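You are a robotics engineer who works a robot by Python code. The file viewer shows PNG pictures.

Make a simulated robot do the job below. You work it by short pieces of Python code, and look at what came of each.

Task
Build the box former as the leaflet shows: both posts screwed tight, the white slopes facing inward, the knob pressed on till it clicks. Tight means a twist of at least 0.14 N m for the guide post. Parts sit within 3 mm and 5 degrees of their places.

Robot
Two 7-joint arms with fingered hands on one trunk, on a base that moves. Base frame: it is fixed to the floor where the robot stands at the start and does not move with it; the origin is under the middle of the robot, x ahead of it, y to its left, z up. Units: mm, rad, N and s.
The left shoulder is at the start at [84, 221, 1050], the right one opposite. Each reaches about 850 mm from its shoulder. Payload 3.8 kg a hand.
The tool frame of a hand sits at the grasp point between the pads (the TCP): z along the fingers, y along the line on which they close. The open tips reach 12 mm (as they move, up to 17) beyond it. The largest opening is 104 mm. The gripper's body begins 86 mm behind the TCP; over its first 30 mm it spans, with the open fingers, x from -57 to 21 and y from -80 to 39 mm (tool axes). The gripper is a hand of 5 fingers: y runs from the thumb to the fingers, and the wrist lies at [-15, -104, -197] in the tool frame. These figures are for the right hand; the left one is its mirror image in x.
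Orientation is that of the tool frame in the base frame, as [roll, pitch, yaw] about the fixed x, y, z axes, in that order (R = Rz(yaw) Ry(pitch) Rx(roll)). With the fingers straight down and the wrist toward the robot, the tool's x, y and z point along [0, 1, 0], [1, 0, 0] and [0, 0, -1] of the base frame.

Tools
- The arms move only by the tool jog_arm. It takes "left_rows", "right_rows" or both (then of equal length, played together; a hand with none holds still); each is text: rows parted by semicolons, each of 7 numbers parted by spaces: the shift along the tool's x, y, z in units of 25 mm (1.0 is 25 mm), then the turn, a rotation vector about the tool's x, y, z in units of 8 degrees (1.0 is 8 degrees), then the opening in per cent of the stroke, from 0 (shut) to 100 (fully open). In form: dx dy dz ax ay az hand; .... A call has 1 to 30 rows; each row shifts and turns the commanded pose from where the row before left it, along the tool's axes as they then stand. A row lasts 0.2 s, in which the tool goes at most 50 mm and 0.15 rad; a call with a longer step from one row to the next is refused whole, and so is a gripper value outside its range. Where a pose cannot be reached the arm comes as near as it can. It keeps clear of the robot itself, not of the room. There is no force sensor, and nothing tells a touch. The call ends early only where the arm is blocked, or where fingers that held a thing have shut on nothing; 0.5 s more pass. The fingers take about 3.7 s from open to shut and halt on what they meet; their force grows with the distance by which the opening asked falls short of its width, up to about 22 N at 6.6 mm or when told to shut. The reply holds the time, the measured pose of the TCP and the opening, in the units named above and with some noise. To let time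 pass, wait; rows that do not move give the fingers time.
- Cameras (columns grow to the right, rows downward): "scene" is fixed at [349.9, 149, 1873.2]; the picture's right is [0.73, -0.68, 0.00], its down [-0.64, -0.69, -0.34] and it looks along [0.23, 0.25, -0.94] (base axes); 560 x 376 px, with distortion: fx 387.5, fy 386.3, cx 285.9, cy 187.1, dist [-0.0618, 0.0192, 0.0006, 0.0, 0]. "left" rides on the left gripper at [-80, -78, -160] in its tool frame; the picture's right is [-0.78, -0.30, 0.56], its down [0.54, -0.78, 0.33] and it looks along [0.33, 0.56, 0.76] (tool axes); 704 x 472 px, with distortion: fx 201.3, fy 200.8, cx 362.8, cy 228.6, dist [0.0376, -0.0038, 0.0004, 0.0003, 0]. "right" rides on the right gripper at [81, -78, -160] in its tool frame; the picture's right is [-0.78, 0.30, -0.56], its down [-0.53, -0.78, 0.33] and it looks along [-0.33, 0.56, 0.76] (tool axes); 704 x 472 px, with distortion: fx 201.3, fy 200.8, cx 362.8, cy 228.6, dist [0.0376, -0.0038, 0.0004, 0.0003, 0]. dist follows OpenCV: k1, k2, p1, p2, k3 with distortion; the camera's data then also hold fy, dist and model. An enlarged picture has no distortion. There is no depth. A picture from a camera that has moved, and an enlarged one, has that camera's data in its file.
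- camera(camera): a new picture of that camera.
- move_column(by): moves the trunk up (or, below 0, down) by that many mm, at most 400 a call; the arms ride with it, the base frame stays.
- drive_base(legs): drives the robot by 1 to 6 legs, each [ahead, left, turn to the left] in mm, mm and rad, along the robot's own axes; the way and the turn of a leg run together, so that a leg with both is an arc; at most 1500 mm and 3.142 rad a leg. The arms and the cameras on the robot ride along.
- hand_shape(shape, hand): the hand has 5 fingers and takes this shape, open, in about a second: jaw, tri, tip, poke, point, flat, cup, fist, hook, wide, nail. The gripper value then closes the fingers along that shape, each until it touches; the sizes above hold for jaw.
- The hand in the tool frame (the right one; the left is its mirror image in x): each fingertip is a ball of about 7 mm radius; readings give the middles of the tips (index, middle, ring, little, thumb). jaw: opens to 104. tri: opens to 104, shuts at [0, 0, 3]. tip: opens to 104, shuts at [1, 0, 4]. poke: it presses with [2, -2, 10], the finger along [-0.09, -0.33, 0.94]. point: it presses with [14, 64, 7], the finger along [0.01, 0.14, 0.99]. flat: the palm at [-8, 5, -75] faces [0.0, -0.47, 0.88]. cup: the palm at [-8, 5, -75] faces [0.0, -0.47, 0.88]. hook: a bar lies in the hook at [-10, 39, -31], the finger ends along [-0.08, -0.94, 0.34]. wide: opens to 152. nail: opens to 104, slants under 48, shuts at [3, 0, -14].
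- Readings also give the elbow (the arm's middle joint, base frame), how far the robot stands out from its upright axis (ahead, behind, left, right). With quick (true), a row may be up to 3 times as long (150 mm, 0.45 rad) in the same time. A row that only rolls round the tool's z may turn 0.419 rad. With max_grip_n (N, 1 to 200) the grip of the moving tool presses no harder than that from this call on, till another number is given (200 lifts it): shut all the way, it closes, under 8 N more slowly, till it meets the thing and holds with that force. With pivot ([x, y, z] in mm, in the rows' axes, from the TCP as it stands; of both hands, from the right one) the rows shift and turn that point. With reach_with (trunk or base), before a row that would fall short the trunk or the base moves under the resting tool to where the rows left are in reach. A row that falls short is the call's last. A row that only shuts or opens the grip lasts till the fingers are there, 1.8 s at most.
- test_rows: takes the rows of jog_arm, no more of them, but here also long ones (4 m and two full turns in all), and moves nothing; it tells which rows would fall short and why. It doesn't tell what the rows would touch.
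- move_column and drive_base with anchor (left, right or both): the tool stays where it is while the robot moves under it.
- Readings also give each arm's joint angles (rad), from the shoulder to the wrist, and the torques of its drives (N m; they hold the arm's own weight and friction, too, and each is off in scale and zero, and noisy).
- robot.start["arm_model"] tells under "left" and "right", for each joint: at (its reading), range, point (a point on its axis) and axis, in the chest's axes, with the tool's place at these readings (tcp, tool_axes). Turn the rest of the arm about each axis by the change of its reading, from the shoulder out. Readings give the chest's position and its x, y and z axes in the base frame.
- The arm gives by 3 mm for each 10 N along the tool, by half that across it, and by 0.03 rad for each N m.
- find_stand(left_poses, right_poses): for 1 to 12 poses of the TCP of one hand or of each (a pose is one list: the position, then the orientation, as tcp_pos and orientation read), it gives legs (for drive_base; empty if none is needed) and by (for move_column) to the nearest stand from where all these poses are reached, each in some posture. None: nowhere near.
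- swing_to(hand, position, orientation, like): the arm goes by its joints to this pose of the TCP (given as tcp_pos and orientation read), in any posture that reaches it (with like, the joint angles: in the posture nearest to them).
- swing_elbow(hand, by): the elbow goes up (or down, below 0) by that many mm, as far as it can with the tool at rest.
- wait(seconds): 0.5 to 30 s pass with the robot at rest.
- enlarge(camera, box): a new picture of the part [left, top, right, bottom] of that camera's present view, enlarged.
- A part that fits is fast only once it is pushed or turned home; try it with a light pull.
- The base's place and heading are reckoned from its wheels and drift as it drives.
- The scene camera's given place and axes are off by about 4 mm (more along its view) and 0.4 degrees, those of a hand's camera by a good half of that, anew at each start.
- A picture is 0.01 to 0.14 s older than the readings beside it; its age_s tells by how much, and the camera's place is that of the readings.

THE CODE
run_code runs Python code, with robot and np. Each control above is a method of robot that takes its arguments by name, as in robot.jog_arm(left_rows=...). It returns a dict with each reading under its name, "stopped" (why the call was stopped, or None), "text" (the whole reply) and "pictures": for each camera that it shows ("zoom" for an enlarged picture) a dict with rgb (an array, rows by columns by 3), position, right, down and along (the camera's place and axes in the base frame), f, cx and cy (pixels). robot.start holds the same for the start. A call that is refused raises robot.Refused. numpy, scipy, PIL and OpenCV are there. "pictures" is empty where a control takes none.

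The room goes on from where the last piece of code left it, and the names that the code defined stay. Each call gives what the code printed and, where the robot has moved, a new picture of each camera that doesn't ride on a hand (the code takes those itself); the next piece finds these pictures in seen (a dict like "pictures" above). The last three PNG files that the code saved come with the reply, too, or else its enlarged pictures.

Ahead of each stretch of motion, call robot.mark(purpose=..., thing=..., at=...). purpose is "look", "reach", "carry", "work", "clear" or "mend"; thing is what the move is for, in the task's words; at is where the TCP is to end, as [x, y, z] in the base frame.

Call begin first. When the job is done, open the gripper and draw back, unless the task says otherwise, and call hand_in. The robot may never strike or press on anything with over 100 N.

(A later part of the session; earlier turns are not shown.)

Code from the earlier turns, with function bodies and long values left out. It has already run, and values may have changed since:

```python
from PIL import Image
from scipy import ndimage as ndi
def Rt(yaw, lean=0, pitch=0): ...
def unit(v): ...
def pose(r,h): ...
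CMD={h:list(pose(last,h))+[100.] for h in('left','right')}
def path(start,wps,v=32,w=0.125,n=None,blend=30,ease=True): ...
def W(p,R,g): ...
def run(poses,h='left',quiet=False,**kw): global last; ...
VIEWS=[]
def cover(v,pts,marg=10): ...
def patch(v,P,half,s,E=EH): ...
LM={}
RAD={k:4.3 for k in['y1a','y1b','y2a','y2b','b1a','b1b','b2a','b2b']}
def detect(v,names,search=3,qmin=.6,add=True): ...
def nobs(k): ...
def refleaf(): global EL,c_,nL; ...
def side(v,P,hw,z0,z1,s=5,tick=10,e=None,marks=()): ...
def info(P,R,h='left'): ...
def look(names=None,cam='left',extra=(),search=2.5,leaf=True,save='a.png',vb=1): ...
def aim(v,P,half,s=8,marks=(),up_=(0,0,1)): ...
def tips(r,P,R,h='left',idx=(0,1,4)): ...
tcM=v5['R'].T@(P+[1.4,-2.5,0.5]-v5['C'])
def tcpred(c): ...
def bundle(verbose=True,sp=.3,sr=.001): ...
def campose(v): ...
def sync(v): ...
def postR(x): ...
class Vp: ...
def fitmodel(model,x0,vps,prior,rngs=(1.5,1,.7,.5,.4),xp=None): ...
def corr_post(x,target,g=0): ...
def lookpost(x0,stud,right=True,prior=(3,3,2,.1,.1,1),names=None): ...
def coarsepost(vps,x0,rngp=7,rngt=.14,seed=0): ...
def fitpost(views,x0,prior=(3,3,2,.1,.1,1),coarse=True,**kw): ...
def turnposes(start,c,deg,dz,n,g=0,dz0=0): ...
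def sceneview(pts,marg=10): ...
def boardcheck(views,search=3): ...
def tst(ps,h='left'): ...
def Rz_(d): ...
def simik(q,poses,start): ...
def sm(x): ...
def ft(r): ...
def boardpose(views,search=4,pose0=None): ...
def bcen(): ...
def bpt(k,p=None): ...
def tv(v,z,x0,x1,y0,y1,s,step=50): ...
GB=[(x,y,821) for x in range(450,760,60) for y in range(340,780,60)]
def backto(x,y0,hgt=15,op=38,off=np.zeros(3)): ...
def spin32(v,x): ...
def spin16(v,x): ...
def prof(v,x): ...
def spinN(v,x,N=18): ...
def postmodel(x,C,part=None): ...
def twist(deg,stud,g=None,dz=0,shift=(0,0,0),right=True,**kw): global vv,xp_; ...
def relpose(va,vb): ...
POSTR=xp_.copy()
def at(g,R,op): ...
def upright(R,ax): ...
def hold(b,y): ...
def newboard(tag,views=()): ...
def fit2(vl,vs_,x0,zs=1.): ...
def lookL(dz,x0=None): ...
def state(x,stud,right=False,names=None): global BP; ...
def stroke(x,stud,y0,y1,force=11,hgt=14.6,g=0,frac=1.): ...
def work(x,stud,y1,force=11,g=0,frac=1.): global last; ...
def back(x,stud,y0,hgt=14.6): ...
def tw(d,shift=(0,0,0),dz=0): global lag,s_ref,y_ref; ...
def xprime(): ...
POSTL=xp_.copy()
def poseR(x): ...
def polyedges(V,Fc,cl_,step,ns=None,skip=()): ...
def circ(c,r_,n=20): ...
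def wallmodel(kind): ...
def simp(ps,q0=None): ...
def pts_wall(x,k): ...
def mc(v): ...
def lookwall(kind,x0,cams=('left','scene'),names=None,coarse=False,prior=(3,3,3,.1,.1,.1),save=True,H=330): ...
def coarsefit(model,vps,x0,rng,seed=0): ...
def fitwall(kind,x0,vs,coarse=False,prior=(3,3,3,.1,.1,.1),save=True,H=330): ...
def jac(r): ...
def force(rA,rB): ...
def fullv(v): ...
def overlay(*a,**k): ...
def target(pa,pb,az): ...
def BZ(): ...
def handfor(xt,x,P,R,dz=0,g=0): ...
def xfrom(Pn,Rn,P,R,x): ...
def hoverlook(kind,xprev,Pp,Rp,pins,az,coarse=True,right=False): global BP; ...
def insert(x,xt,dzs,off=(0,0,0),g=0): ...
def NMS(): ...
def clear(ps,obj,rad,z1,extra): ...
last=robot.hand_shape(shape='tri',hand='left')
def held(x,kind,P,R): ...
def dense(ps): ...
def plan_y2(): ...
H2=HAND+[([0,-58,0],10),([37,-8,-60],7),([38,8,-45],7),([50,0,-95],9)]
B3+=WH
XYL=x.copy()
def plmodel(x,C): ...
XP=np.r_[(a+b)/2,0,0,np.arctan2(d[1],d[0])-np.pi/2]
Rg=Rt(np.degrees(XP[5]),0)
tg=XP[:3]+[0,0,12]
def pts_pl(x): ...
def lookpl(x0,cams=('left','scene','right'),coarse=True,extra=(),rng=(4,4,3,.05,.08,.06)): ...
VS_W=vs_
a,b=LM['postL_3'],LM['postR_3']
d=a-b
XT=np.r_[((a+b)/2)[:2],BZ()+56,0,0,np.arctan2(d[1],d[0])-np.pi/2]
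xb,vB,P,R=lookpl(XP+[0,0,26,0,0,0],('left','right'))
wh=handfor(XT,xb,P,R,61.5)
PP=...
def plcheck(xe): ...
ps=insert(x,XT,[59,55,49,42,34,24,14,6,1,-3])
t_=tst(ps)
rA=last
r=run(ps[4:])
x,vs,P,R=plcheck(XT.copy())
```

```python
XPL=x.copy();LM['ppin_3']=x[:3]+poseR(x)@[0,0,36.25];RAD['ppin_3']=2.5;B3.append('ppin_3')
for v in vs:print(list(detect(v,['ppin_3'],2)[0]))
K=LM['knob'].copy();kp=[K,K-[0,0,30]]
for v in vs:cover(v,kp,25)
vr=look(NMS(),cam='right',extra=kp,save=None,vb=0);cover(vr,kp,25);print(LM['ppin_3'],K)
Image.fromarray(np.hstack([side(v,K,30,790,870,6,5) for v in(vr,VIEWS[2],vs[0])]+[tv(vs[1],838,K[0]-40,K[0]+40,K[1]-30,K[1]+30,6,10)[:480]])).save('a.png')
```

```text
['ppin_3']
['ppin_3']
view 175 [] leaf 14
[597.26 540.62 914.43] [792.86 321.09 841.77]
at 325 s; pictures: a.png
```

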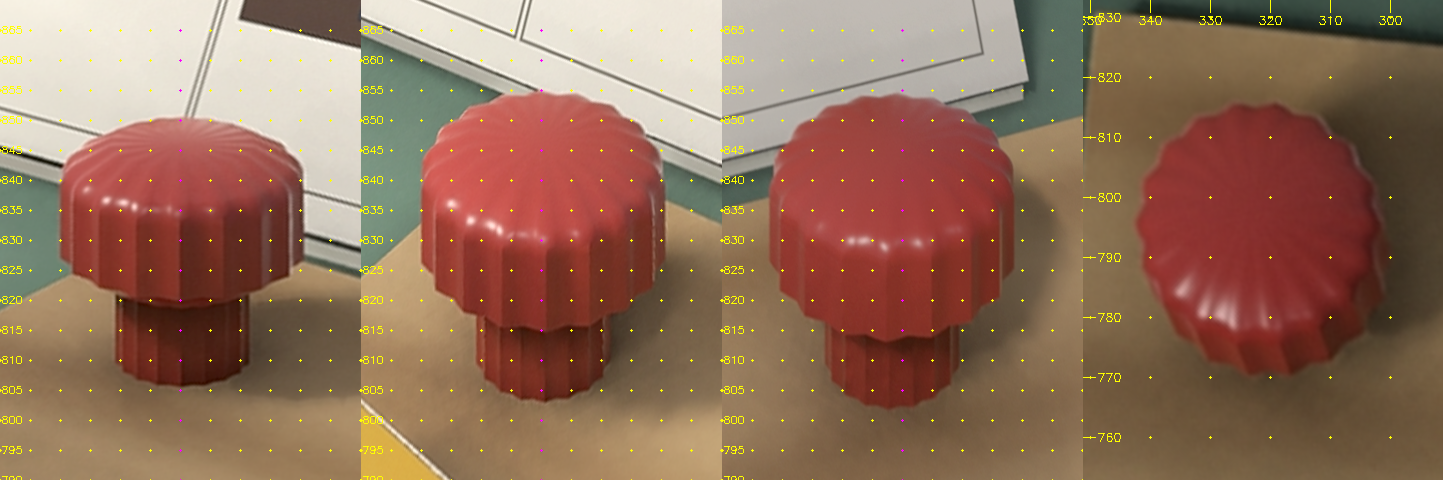

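```python
KD=np.array([19.9,11,18,15.5,31.3,4.6])
def knobmodel(x,C):
    rh,rs,zh,Rt_,zt,rt=x[5:] if len(x)>5 else KD;R=postR(np.r_[x[:5],0]);c=R.T@(C-x[:3]);az=np.arctan2(c[1],c[0]);p=[];t=[]
    for r_,h,n,sp in((rh,zh,40,1.4),(rs,0,24,1.2)):
        a=az+np.linspace(-sp,sp,n);p.append(np.c_[r_*np.cos(a),r_*np.sin(a),h+0*a]);t.append(np.c_[-np.sin(a),np.cos(a),0*a])
    for r_,z in((rh+.3,np.linspace(19.5,30,8)),(rs+.15,np.linspace(1,9,5))):
        for sg in(1,-1):
            a=az+sg*np.arccos(r_/np.hypot(*c[:2]));p.append(np.c_[r_*np.cos(a)+0*z,r_*np.sin(a)+0*z,z]);t.append(np.c_[0*z,0*z,1+0*z])
    a=az+np.pi+np.linspace(-1.4,1.4,36);u=np.c_[np.cos(a),np.sin(a),0*a];q=Rt_*u+[0,0,zt];d=c-q;d/=np.linalg.norm(d,axis=1)[:,None];n=d[:,2:3]*u-(d*u).sum(1)[:,None]*np.array([0,0,1.]);n/=np.linalg.norm(n,axis=1)[:,None];p.append(q+rt*n);t.append(np.cross(n,d))
    p=np.vstack(p);dd=c-p;s=(zh-p[:,2])/dd[:,2];vis=~((p[:,2]<zh-1)&(np.linalg.norm((p+s[:,None]*dd)[:,:2],axis=1)<rh+1))
    return p@R.T+x[:3],np.vstack(t)@R.T,vis
XK=np.array([794.9,321.9,809.3,0,0]);vps=[Vp(v,XK[:3]+[0,0,18],36,8) for v in(vr,VIEWS[2],vs[0],vs[1],VIEWS[3])]
xx,n,sd=fitmodel(knobmodel,np.r_[XK,KD],vps,[2,2,1,1e-4,1e-4,1,1,1,1,1,.5],rngs=(1.5,1,.8,.8));print(xx,n);XK=xx[:5];KD=xx[5:]
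Image.fromarray(overlay(knobmodel,XK,vps,280)).save('b.png')
P0,R0_,_=CMD['left'];P0=P0+[0,0,2];Rg=Rt(-22,0);tg=XK[:3]+[0,0,28]
ps=[W(P0,R0_,56)];ps+=path(ps[-1],[W(P0+[0,0,62],R0_,56),W(tg+[-15,15,85],Rg,56),W(tg+[0,0,30],Rg,56)],v=40,blend=25)
t_=tst(ps);cl_=clear(dense(ps),LM['postR_3'],7,922,H2).min();print(t_[:150],len(ps),simp(ps),cl_);assert t_.startswith('every') and cl_>10
robot.mark(purpose='clear',thing='plunger',at=[float(a) for a in P0+[0,0,60]]);run(ps[:1],quiet=True)
robot.mark(purpose='reach',thing='knob',at=[float(a) for a in tg]);r=run(ps[1:]);print(r['left_fingertips'])
def lookknob(x0,cams=('left','scene','right'),prior=(3,3,3,.06,.06),rngs=(2.5,1.8,1.2,.9,.8,.8)):
    pts=[x0[:3]+[a,b,c] for a in(-18,18) for b in(-18,18) for c in(0,34)];vs=[sceneview(pts+[LM[k] for k in NMS()]) if c=='scene' else look(NMS(),cam=c,extra=pts,save=None,vb=0) for c in cams]
    vps=[Vp(v,x0[:3]+[0,0,18],40,8) for v in vs]
    for vp in vps:
        f=vp.im.astype(np.float32)+3;red=np.clip((f[...,0]/f[...,1]*f[...,2]/f[...,1]-1.25)/.7,0,1)*4;g=ndi.gaussian_filter(np.dstack([red,np.sqrt(f[...,0])*.8*(ndi.minimum_filter(red,7)>2)*0+red*0,red*0]),(1.5,1.5,0));gy,gx=np.gradient(g,axis=(0,1))
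        ins=(ndi.minimum_filter(red,9)>1.5)[...,None];vp.gx=np.where(ins,vp.gx,gx).astype(np.float32);vp.gy=np.where(ins,vp.gy,gy).astype(np.float32)
    x,n,sd=fitmodel(knobmodel,x0,vps,prior,rngs=rngs);P,R=mc(vs[0]);print('knob',x[:3],np.degrees(x[3:]),'inl',n,'sd',sd[:3],np.degrees(sd[3:]),'in tool',R.T@(x[:3]-P),R.T@postR(np.r_[x,0])[:,2]*100)
    Image.fromarray(overlay(knobmodel,x,vps,380,70)).save('a.png');return x,vs,P,R
x,vs,P,R=lookknob(XK,('left','right'));print(x-XK)
```

```text
[794.88 321.97 809.57  -0.    -0.    20.02  10.97  17.9   15.12  29.26   4.72] 271
every row is in reach 13 ok=True min|q6|=0.48 q1min=0.19 q2max=1.81 step=0.22 end=[ 0.69  0.64 -0.84  1.31  0.7  -0.85  0.31] 48.0
t=329.2 stopped=None P=[796.1 320.9 869.6] dP=[ 1.22 -1.07  2.03] yaw=-22.22 dR=[-0.09  0.07 -0.22] w=59.0 q=[ 0.69  0.63 -0.82  1.3   0.71 -0.85  0.29] el=[426.6, 541.8, 1117.2] tq=[13.39, 3.68, 5.74, 5.26, -0.27, 0.86, 0.14]
[[-8.9, 36.2, 5.4], [7.9, 36.3, 3.7], [25.0, -6.9, -56.6], [35.5, -8.7, -61.9], [-0.2, -36.7, 3.0]]
view 176 [] leaf 5
view 177 [] leaf 10
m-c [ 0.65 -0.64  2.56] [-0.07 -0.09 -0.29]
knob [794.53 322.15 809.67] [ 0.89 -0.14] inl 59 sd [0.11 0.1  0.06] [0.2  0.23] in tool [ 0.42 -1.35 60.46] [  0.31   1.72 -99.98]
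[-0.35  0.18  0.1   0.02 -0.  ]
at 329 s; pictures: scene, b.png, a.png
```

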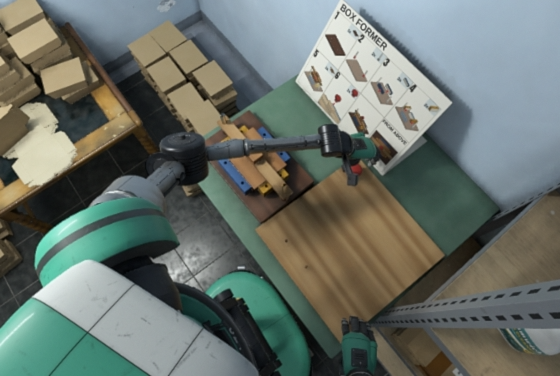

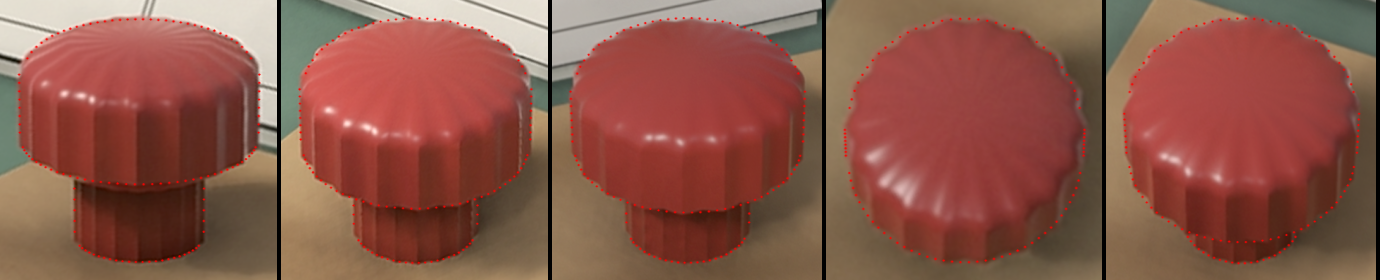

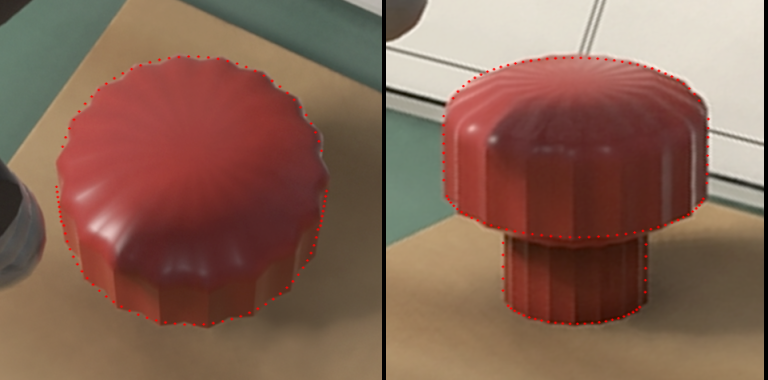

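```python
sync(vs[0]);tg=XK[:3]+[0,0,28]-Rg@np.array([0,.2,0])
r=run(path(CMD['left'],[W(tg,Rg,50)],n=4)+[W(tg,Rg,0),W(tg,Rg,0)],max_grip_n=11);ft(r);assert 28<r['left_width']<41 and abs(r['left_tcp_pos'][2]-tg[2])<3
pin=LM['ppin_3'].copy();robot.mark(purpose='carry',thing='knob',at=[float(a) for a in pin+[0,0,16]])
r=run([W(tg+[0,0,z],Rg,0) for z in(6,18,34)]);ft(r)
xk,vs,P,R=lookknob(XK+[0,0,34,0,0]);out,_=detect(vs[1],NMS(),3,add=False);print({k:(f['P']-LM[k])[:2].round(1).tolist() for k,f in out.items()})
```

```text
t=332.7 stopped=None P=[795.  321.8 837.2] dP=[ 0.3  -0.24 -0.37] yaw=-21.76 dR=[-0.07  0.13  0.24] w=31.0 q=[ 0.66  0.59 -0.83  1.22  0.68 -0.78  0.28] el=[419.3, 531.9, 1103.7] tq=[13.32, 3.38, 5.13, 4.75, -0.12, 0.7, 0.08]
tips [[-7.7, 22.1, 4.3], [10.3, 22.0, 3.7], [0.5, -24.0, 3.1]]
t=333.7 stopped=None P=[794.  322.7 868.6] dP=[-0.7   0.66 -2.97] yaw=-21.76 dR=[-0.07  0.13  0.24] w=30.9 q=[ 0.69  0.64 -0.84  1.32  0.7  -0.85  0.32] el=[423.7, 546.8, 1116.7] tq=[14.17, 3.17, 6.17, 4.69, -0.12, 0.81, 0.01]
tips [[-7.6, 22.7, 4.2], [10.3, 22.0, 3.7], [0.5, -24.0, 3.1]]
view 178 [] leaf 7
view 180 [] leaf 11
m-c [-1.24  0.18 -1.83] [-0.03 -0.1   0.28]
knob [792.95 322.31 841.96] [2.2  0.92] inl 61 sd [0.1  0.08 0.06] [0.21 0.2 ] in tool [-0.12 -0.56 27.79] [  2.93   3.15 -99.91]
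{'postL_3': [-0.1, -0.0], 'postR_3': [0.1, -0.1], 'BNp_3': [-0.0, -0.1], 'BNm_3': [-0.0, -0.0], 'BFp_3': [-0.0, 0.0], 'BFm_3': [-0.0, 0.1], 'YRp_3': [-0.1, 0.0], 'YRm_3': [0.0, -0.0]}
at 334 s; pictures: scene, a.png
```

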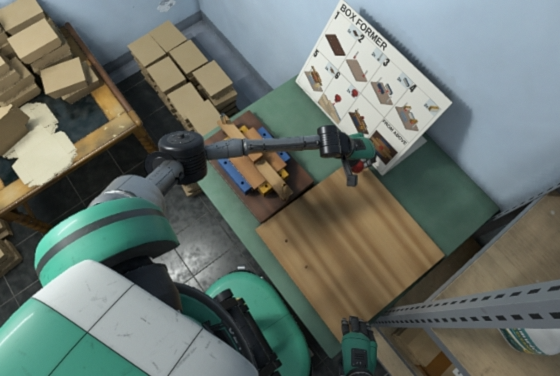

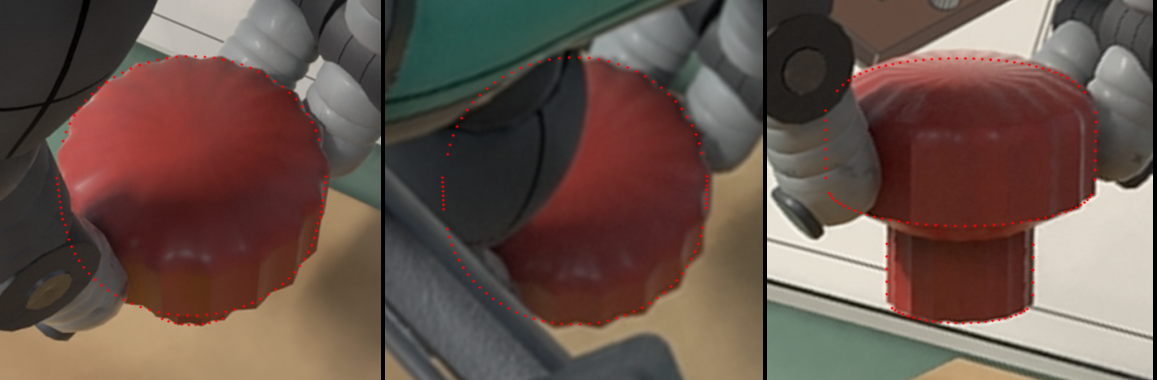

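```python
sync(vs[0]);VK=vs[0];bt=np.array([0,-.3,27.8]);ax=unit([.022,.018,-1]);Rk=upright(Rt(-22),ax);wk=W(pin+[0,0,3]-Rk@bt,Rk,0)
ps=path(CMD['left'],[W([750,400,950],Rk,0),W(wk[0]+[0,0,24],Rk,0),wk],v=36,blend=22);t_=tst(ps);print(t_[:200],len(ps),simp(ps));assert t_.startswith('every')
r=run(ps);ft(r);P,R=pose(r,'left')
xk,vs,P,R=lookknob(np.r_[P+R@bt,0,0],('left','scene'),prior=(3,3,1,.03,.03));print('expected',P+R@bt-LM['ppin_3'],'fit',xk[:3]-LM['ppin_3'])
out,_=detect(vs[1],NMS(),3,add=False);print({k:(f['P']-LM[k])[:2].round(1).tolist() for k,f in out.items()})
def toolpatch(v,half=32,s=6):
    P,R=campose(v);c=v['C']+v['R']@tcM;return patch(v,c,half,s,(v['R'][:,0],v['R'][:,1]))
a,b=toolpatch(VK),toolpatch(vs[0]);Image.fromarray(np.hstack([a,b,np.dstack([a[...,0],b[...,0],b[...,0]])])).save('b.png')
```

```text
every row is in reach 12 ok=True min|q6|=0.24 q1min=0.23 q2max=1.90 step=0.18 end=[ 0.3   1.86 -0.97  2.13  0.82 -0.25  0.77]
t=336.6 stopped=None P=[596.6 541.9 945.3] dP=[-0.25  1.77  0.07] yaw=-22.18 dR=[-0.    0.15 -0.17] w=30.9 q=[ 0.27  1.86 -0.94  2.12  0.85 -0.24  0.75] el=[282.5, 700.9, 1364.9] tq=[4.68, 10.16, 5.89, 0.24, -0.09, 0.57, 0.01]
tips [[-7.6, 22.7, 4.2], [10.3, 22.0, 3.7], [0.5, -24.0, 3.1]]
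view 181 ['postL_3', 'postR_3', 'BNp_3', 'BNm_3', 'BFp_3', 'YRp_3', 'YLm_3'] leaf 14
m-c [0.35 1.31 0.73] [-0.01  0.05 -0.18]
knob [597.6  542.26 918.33] [-0.73 -1.46] inl 32 sd [0.22 0.22 0.18] [0.4 0.5] in tool [ 0.32 -0.41 27.64] [ -0.69   1.5  -99.99]
expected [0.31 1.3  3.75] fit [0.32 1.64 3.92]
{'postR_3': [0.1, -0.3], 'BNm_3': [-0.0, -0.0], 'BFp_3': [0.0, -0.0], 'YRp_3': [-0.1, 0.0], 'YRm_3': [0.1, -0.0], 'YLm_3': [0.0, -0.0]}
at 337 s; pictures: scene, a.png, b.png
```

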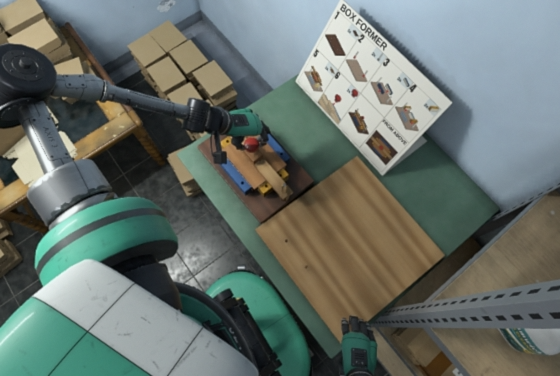

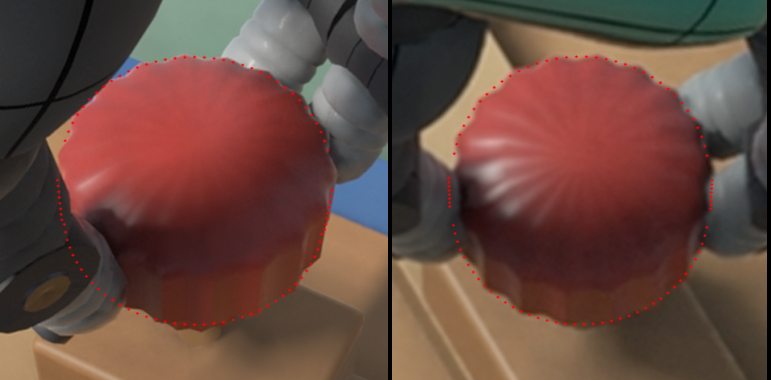

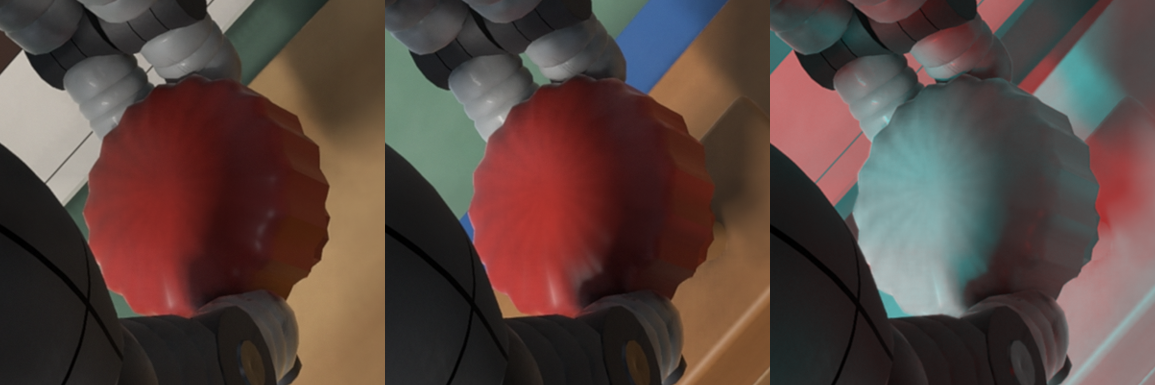

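```python
sync(vs[0]);pin=LM['ppin_3'].copy();Rk=CMD['left'][1]
def kw(dz,g=0): return W(pin+[0,0,dz]-Rk@bt,Rk,g)
rA=last;r=run([kw(z) for z in(2.5,.5,-3,-7)]);ft(r);force(rA,r)
def kcheck(cams=('left','scene')):
    P,R=pose(last,'left');vl=look(NMS(),save=None,vb=0);P,R=campose(vl)
    xk,vs,P,R=lookknob(np.r_[P+R@bt,0,0],cams,prior=(3,3,2,.03,.03));print('by hand',P+R@bt-LM['ppin_3'],'fit',xk[:3]-LM['ppin_3'])
    a,b=toolpatch(VK,30,5),toolpatch(vs[0],30,5);Image.fromarray(np.hstack([b,np.dstack([a[...,0],b[...,0],b[...,0]])])).save('b.png');return xk,vs
xk,vs=kcheck()
```

```text
t=337.7 stopped=None P=[596.5 538.9 935.3] dP=[-0.38 -1.24  0.1 ] yaw=-22.18 dR=[0.06 0.21 0.01] w=30.9 q=[ 0.29  1.82 -0.97  2.1   0.79 -0.25  0.78] el=[283.1, 702.4, 1352.3] tq=[6.02, 10.21, 5.66, 0.5, -0.26, 0.65, 0.11]
tips [[-8.0, 22.0, 3.7], [10.8, 22.3, 4.5], [0.1, -25.3, 3.3]]
dtau [ 1.34  0.05 -0.23  0.26 -0.17  0.08  0.1 ] Jz [ 0.34  0.17  0.34  0.02 -0.01  0.08  0.01] Fz on hand -1.7 F [ 0.28  0.51 -1.88]
view 183 ['postL_3', 'postR_3', 'BNp_3', 'BNm_3', 'BFp_3', 'YRp_3', 'YLm_3'] leaf 14
view 184 ['postL_3', 'postR_3', 'BNp_3', 'BNm_3', 'BFp_3', 'YRp_3', 'YLm_3'] leaf 14
m-c [-0.05 -1.15  0.07] [ 0.03  0.04 -0.02]
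knob [596.36 540.58 908.09] [ 0.7  -2.27] inl 41 sd [0.27 0.28 0.2 ] [0.52 0.69] in tool [ 0.71 -1.48 27.19] [ -1.04   4.27 -99.9 ]
by hand [-0.08 -1.16 -6.91] fit [-0.92 -0.07 -6.3 ]
at 338 s; pictures: scene, a.png, b.png
```

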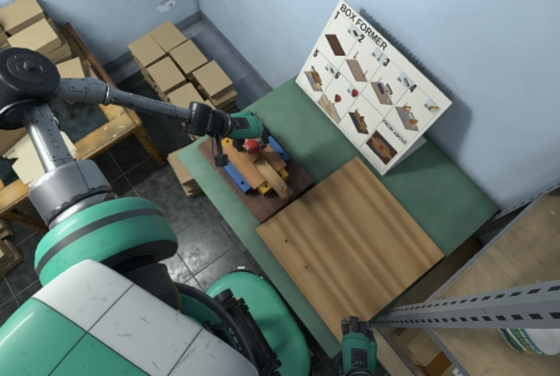

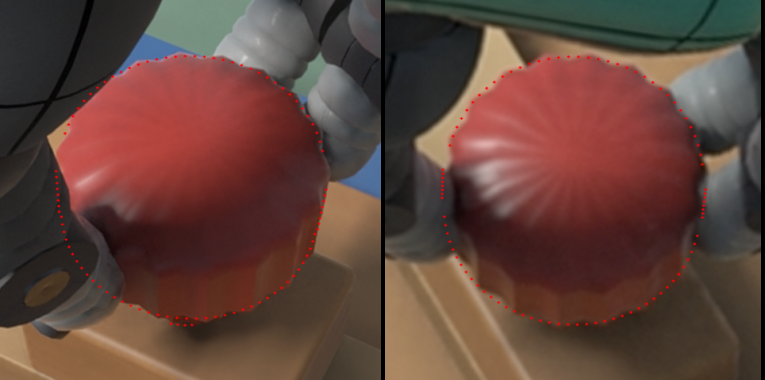

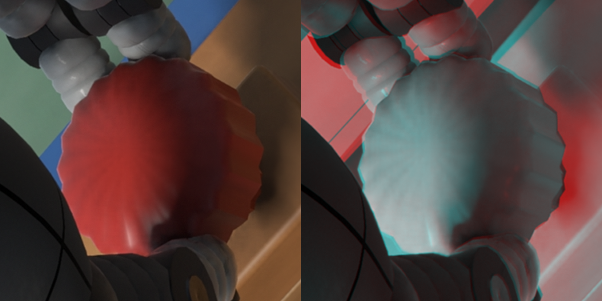

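```python
pin=pin+[0,.5,0];robot.mark(purpose='work',thing='knob',at=[float(a) for a in kw(-12)[0]]);rA=last
r=run([kw(z) for z in(-8,-10,-13,-17,-21,-22)],max_grip_n=200);ft(r);force(rA,r)
xk,vs=kcheck()
```

```text
t=339.1 stopped=None P=[597.5 540.1 929.1] dP=[ 0.62 -0.54  8.9 ] yaw=-22.13 dR=[ 0.03 -0.16  0.06] w=29.6 q=[ 0.29  1.8  -0.99  2.08  0.76 -0.25  0.79] el=[283.5, 704.5, 1340.8] tq=[0.97, 6.02, 0.99, 1.07, -0.01, -0.13, -0.01]
tips [[-8.6, 21.5, 4.4], [8.7, 21.6, 3.7], [-0.1, -23.8, 3.3]]
dtau [-5.05 -4.19 -4.67  0.57  0.25 -0.78 -0.12] Jz [ 0.34  0.18  0.34  0.03 -0.01  0.08  0.01] Fz on hand 14.9 F [-2.03  2.48 17.34]
view 186 ['postL_3', 'postR_3', 'BNp_3', 'BNm_3', 'BFp_3', 'YRp_3', 'YLm_3'] leaf 14
view 187 ['postL_3', 'postR_3', 'BNp_3', 'BNm_3', 'BFp_3', 'YRp_3', 'YLm_3'] leaf 14
m-c [ 0.21 -0.77  8.4 ] [ 0.14 -0.24  0.06]
knob [597.24 540.37 902.03] [-0.58  0.54] inl 42 sd [0.2  0.24 0.18] [0.39 0.53] in tool [-0.16 -0.59 26.58] [  3.03   0.73 -99.95]
by hand [  0.31  -0.21 -13.59] fit [ -0.05  -0.26 -12.38]
at 339 s; pictures: scene, a.png, b.png
```

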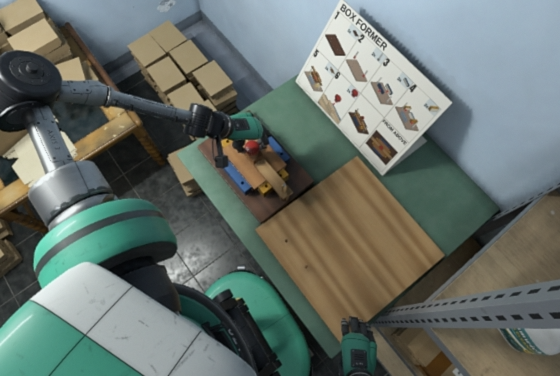

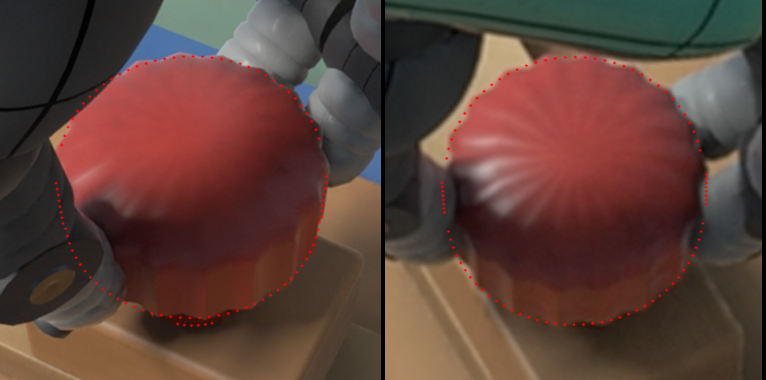

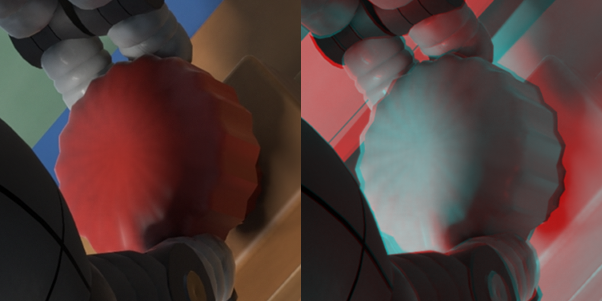

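```python
r=run([kw(z) for z in(-17,-12,-9,-7)]);ft(r);force(rA,r)
xk,vs=kcheck();import shutil;shutil.copy('a.png','c.png')
xpl,vsp,P,R=lookpl(XPL+[0,0,1,0,0,0],('left','scene'));print('plunger lift',xpl[2]-XPL[2],'knob rel plunger pin top',xk[2]-xpl[2]-36.25)
```

```text
t=340.3 stopped=None P=[596.9 539.9 933.3] dP=[ 0.02 -0.74 -1.9 ] yaw=-22.06 dR=[-0.1   0.27  0.12] w=28.8 q=[ 0.29  1.82 -0.97  2.1   0.79 -0.25  0.78] el=[282.8, 703.5, 1348.6] tq=[7.65, 11.57, 7.79, 1.46, -0.29, 1.2, 0.17]
tips [[-8.6, 21.5, 4.4], [8.7, 21.6, 3.7], [-0.1, -23.8, 3.3]]
dtau [ 1.63  1.36  2.13  0.96 -0.03  0.55  0.06] Jz [ 0.34  0.17  0.34  0.02 -0.01  0.08  0.01] Fz on hand -6.0 F [ 2.47  0.07 -8.24]
view 189 ['postL_3', 'postR_3', 'BNp_3', 'BNm_3', 'BFp_3', 'YRp_3', 'YLm_3'] leaf 14
view 190 ['postL_3', 'postR_3', 'BNp_3', 'BNm_3', 'BFp_3', 'YRp_3', 'YLm_3'] leaf 14
m-c [ 0.06 -0.82 -1.7 ] [0.01 0.1  0.04]
knob [596.51 540.98 905.55] [ 0.61 -1.4 ] inl 45 sd [0.27 0.29 0.2 ] [0.51 0.7 ] in tool [ 0.33 -1.27 27.96] [  0.24   3.47 -99.94]
by hand [-0.   -0.3  -8.64] fit [-0.77  0.38 -8.8 ]
view 192 ['postL_3', 'postR_3', 'BNp_3', 'BNm_3', 'BFp_3', 'YRp_3', 'YLm_3'] leaf 14
m-c [ 0.06 -0.84 -1.69] [0.01 0.1  0.04]
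plunger [597.32 540.21 881.24] [ 0.03 -0.25 -3.07] inl 290 in tool [-0.57 -0.61 52.27] [146.52 104.37   2.  ]
plunger lift 3.0508177723189647 knob rel plunger pin top -11.940398060733628
at 340 s; pictures: scene, b.png, c.png, a.png
```

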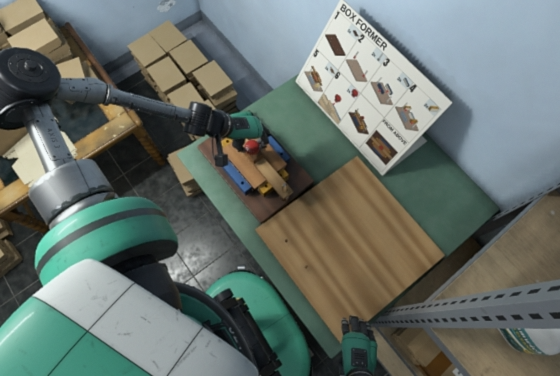

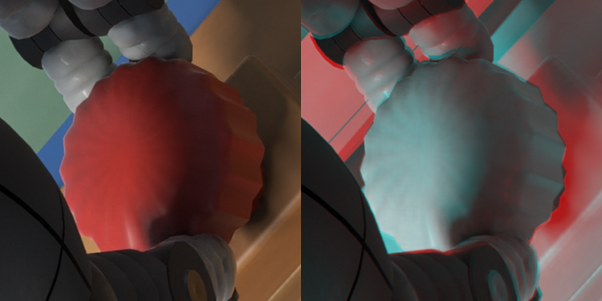

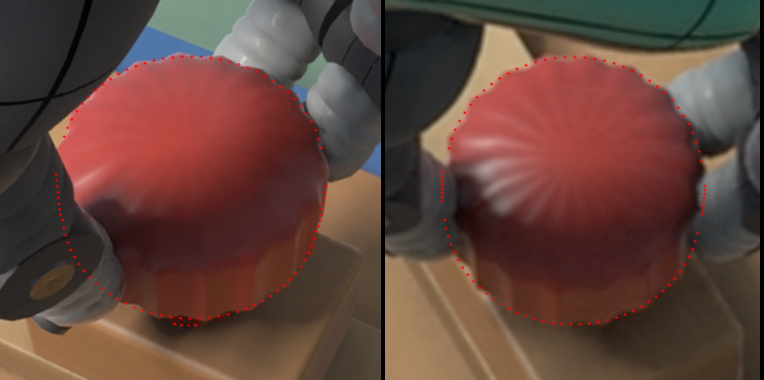

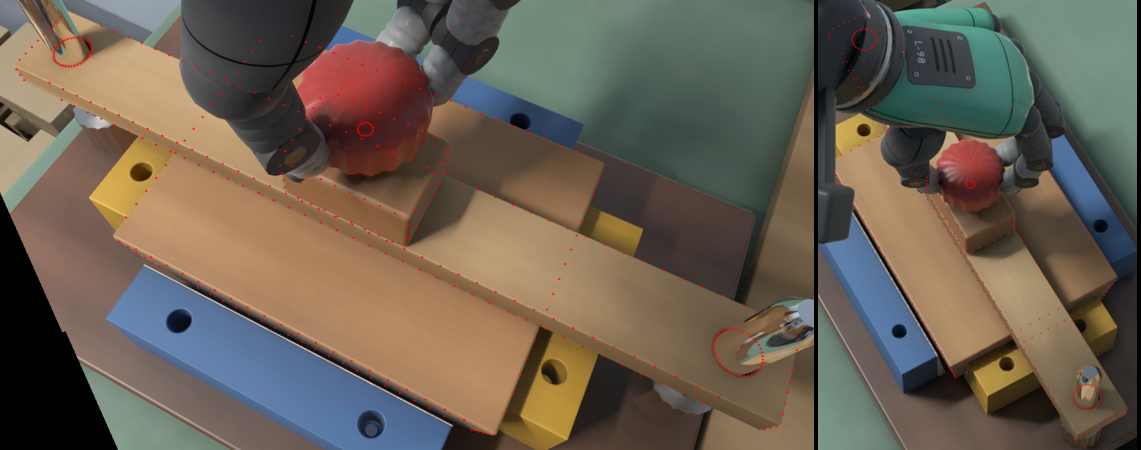

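```python
r=run([kw(z) for z in(-10,-13,-14)],quiet=True);P0=kw(-13)[0]
ps=[W(P0,Rk,62)];ps+=path(ps[-1],[W(P0+[0,0,55],Rk,75),W([670,600,1030],Rt(-15),100)],v=34,blend=25);t_=tst(ps);print(t_[:150],simp(ps));assert t_.startswith('every')
robot.mark(purpose='clear',thing='knob',at=[670,600,1030]);r=run(ps)
xpl,vsp,P,R=lookpl(XPL.copy(),('left','scene'),extra=GB);print('plunger vs seat',xpl[:3]-XT[:3],np.degrees(xpl[3:]-XT[3:]))
xk,vk,_,_=lookknob(np.r_[xpl[:3]+[0,0,24],0,0],('left','scene'),prior=(2,2,2,.02,.02));print('knob rel block top',xk[:3]-xpl[:3]-[0,0,24])
for v in vsp:
    out,_=detect(v,NMS(),3,add=False);print(v['cam'],{k:(f['P']-LM[k])[:2].round(1).tolist() for k,f in out.items()})
for k,p in(('postR_3',POSTR),('postL_3',POSTL)):print(k,'was',round(np.degrees(p[5])%20,1),[spinN(v,LM[k]-[0,0,100]) for v in vsp])
cover(vsp[1],[(a,b,900) for a in(520,600,680) for b in(400,500,600,700)])
Image.fromarray(np.hstack([aim(v,XT[:3]-[0,0,15],185,1.8) for v in vsp])).save('b.png')
```

```text
every row is in reach ok=True min|q6|=0.04 q1min=-0.47 q2max=2.55 step=0.26 end=[-0.47  2.55 -0.57  1.89  1.29  0.34  1.04]
t=343.3 stopped=None P=[ 669.2  600.3 1029.6] dP=[-0.8  0.3 -0.4] yaw=-15.06 dR=[-0.18  0.2  -0.06] w=93.5 q=[ 0.14  1.94 -0.61  1.88  1.81 -0.39  0.02] el=[290.8, 692.6, 1391.7] tq=[6.15, 12.27, 6.55, -1.26, -0.11, 0.91, 0.12]
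view 194 ['postL_3', 'postR_3', 'BNp_3', 'BNm_3', 'BFp_3', 'BFm_3', 'YRp_3', 'YRm_3', 'YLp_3', 'YLm_3'] leaf 15
m-c [-0.22 -0.04 -0.38] [-0.12  0.11  0.04]
plunger [597.1  540.16 878.2 ] [-0.01  0.3  -3.15] inl 306 in tool [-76.16 -54.59 151.68] [-139.53 -113.37   -0.13]
plunger vs seat [ 0.3  -0.93 -0.23] [-0.01  0.3  -0.08]
view 196 ['postL_3', 'postR_3', 'BNp_3', 'BNm_3', 'BFp_3', 'BFm_3', 'YRp_3', 'YRm_3', 'YLp_3', 'YLm_3'] leaf 15
m-c [-0.23 -0.06 -0.36] [-0.11  0.11  0.05]
knob [597.32 539.92 902.16] [-0.08  1.05] inl 56 sd [0.07 0.09 0.16] [0.17 0.18] in tool [-76.37 -54.33 127.73] [  1.49  -0.75 -99.99]
knob rel block top [ 0.22 -0.24 -0.03]
left {'postL_3': [-0.1, -0.0], 'postR_3': [0.0, 0.1], 'BNp_3': [0.0, -0.0], 'BNm_3': [-0.0, -0.0], 'BFp_3': [0.0, 0.0], 'BFm_3': [-0.0, 0.0], 'YRp_3': [-0.0, -0.0], 'YRm_3': [-0.2, -0.1], 'YLp_3': [-0.0, 0.0], 'YLm_3': [-0.0, 0.1]}
scene {'postL_3': [-0.1, 0.0], 'BNp_3': [-0.0, -0.1], 'BNm_3': [0.0, -0.0], 'BFp_3': [0.1, 0.0], 'BFm_3': [-0.0, 0.1], 'YRp_3': [0.0, -0.1], 'YRm_3': [0.1, -0.0], 'YLm_3': [0.0, -0.1]}
postR_3 was 12.9 ['left top 8.8 (0.05) side 0.8 (0.21)', 'scene top 9.3 (0.16) side 2.1 (0.23)']
postL_3 was 6.0 ['left top 16.8 (0.10) side 0.8 (0.24)', 'scene top 8.2 (0.23) side 7.0 (0.26)']
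at 366 s; pictures: scene, a.png, b.png
```

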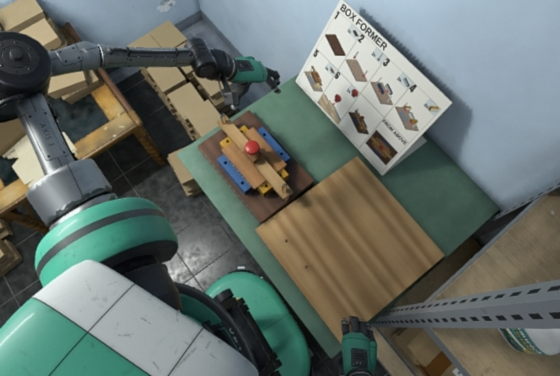

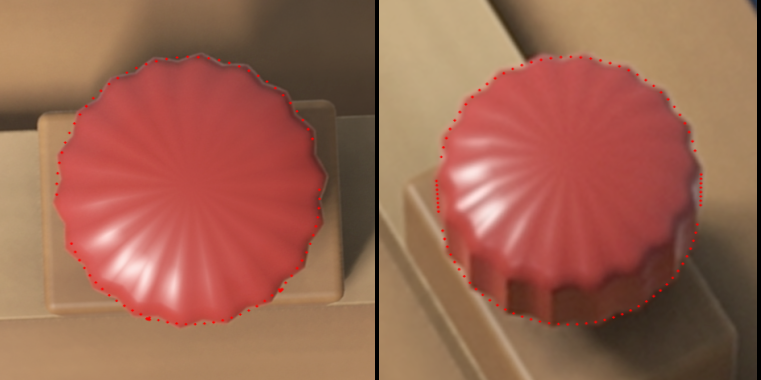

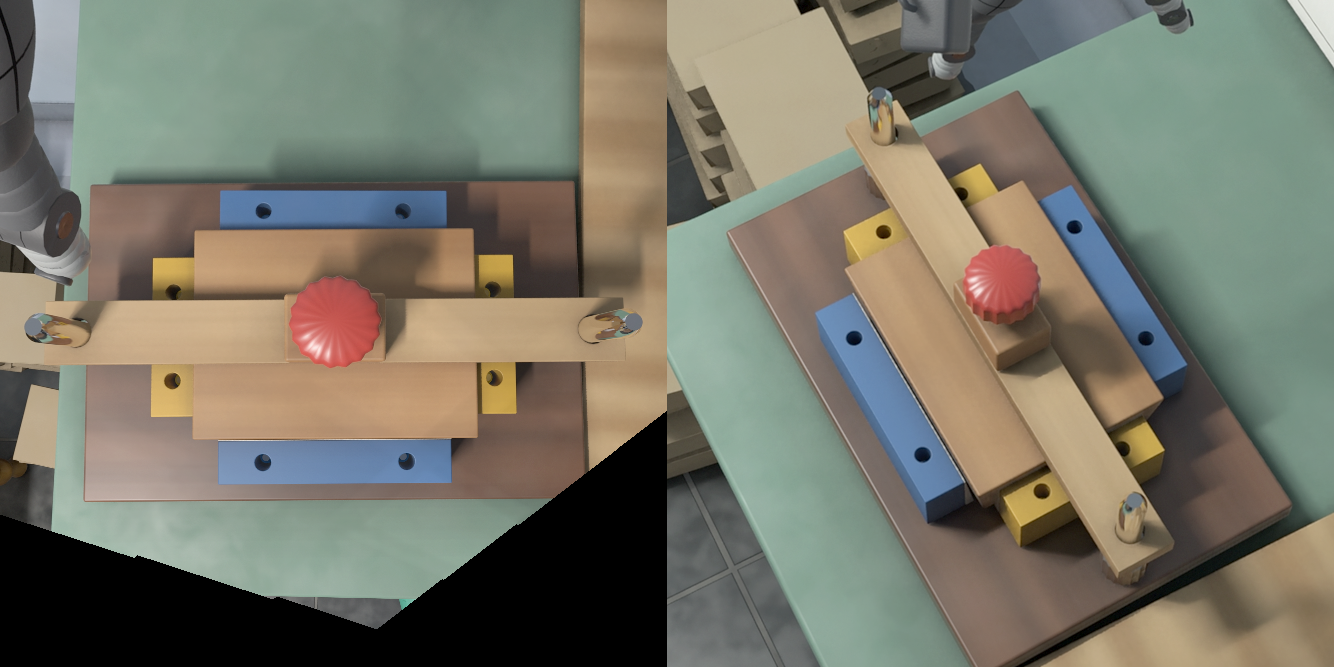

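Request:
hand_in()

```text
Handed in.
```

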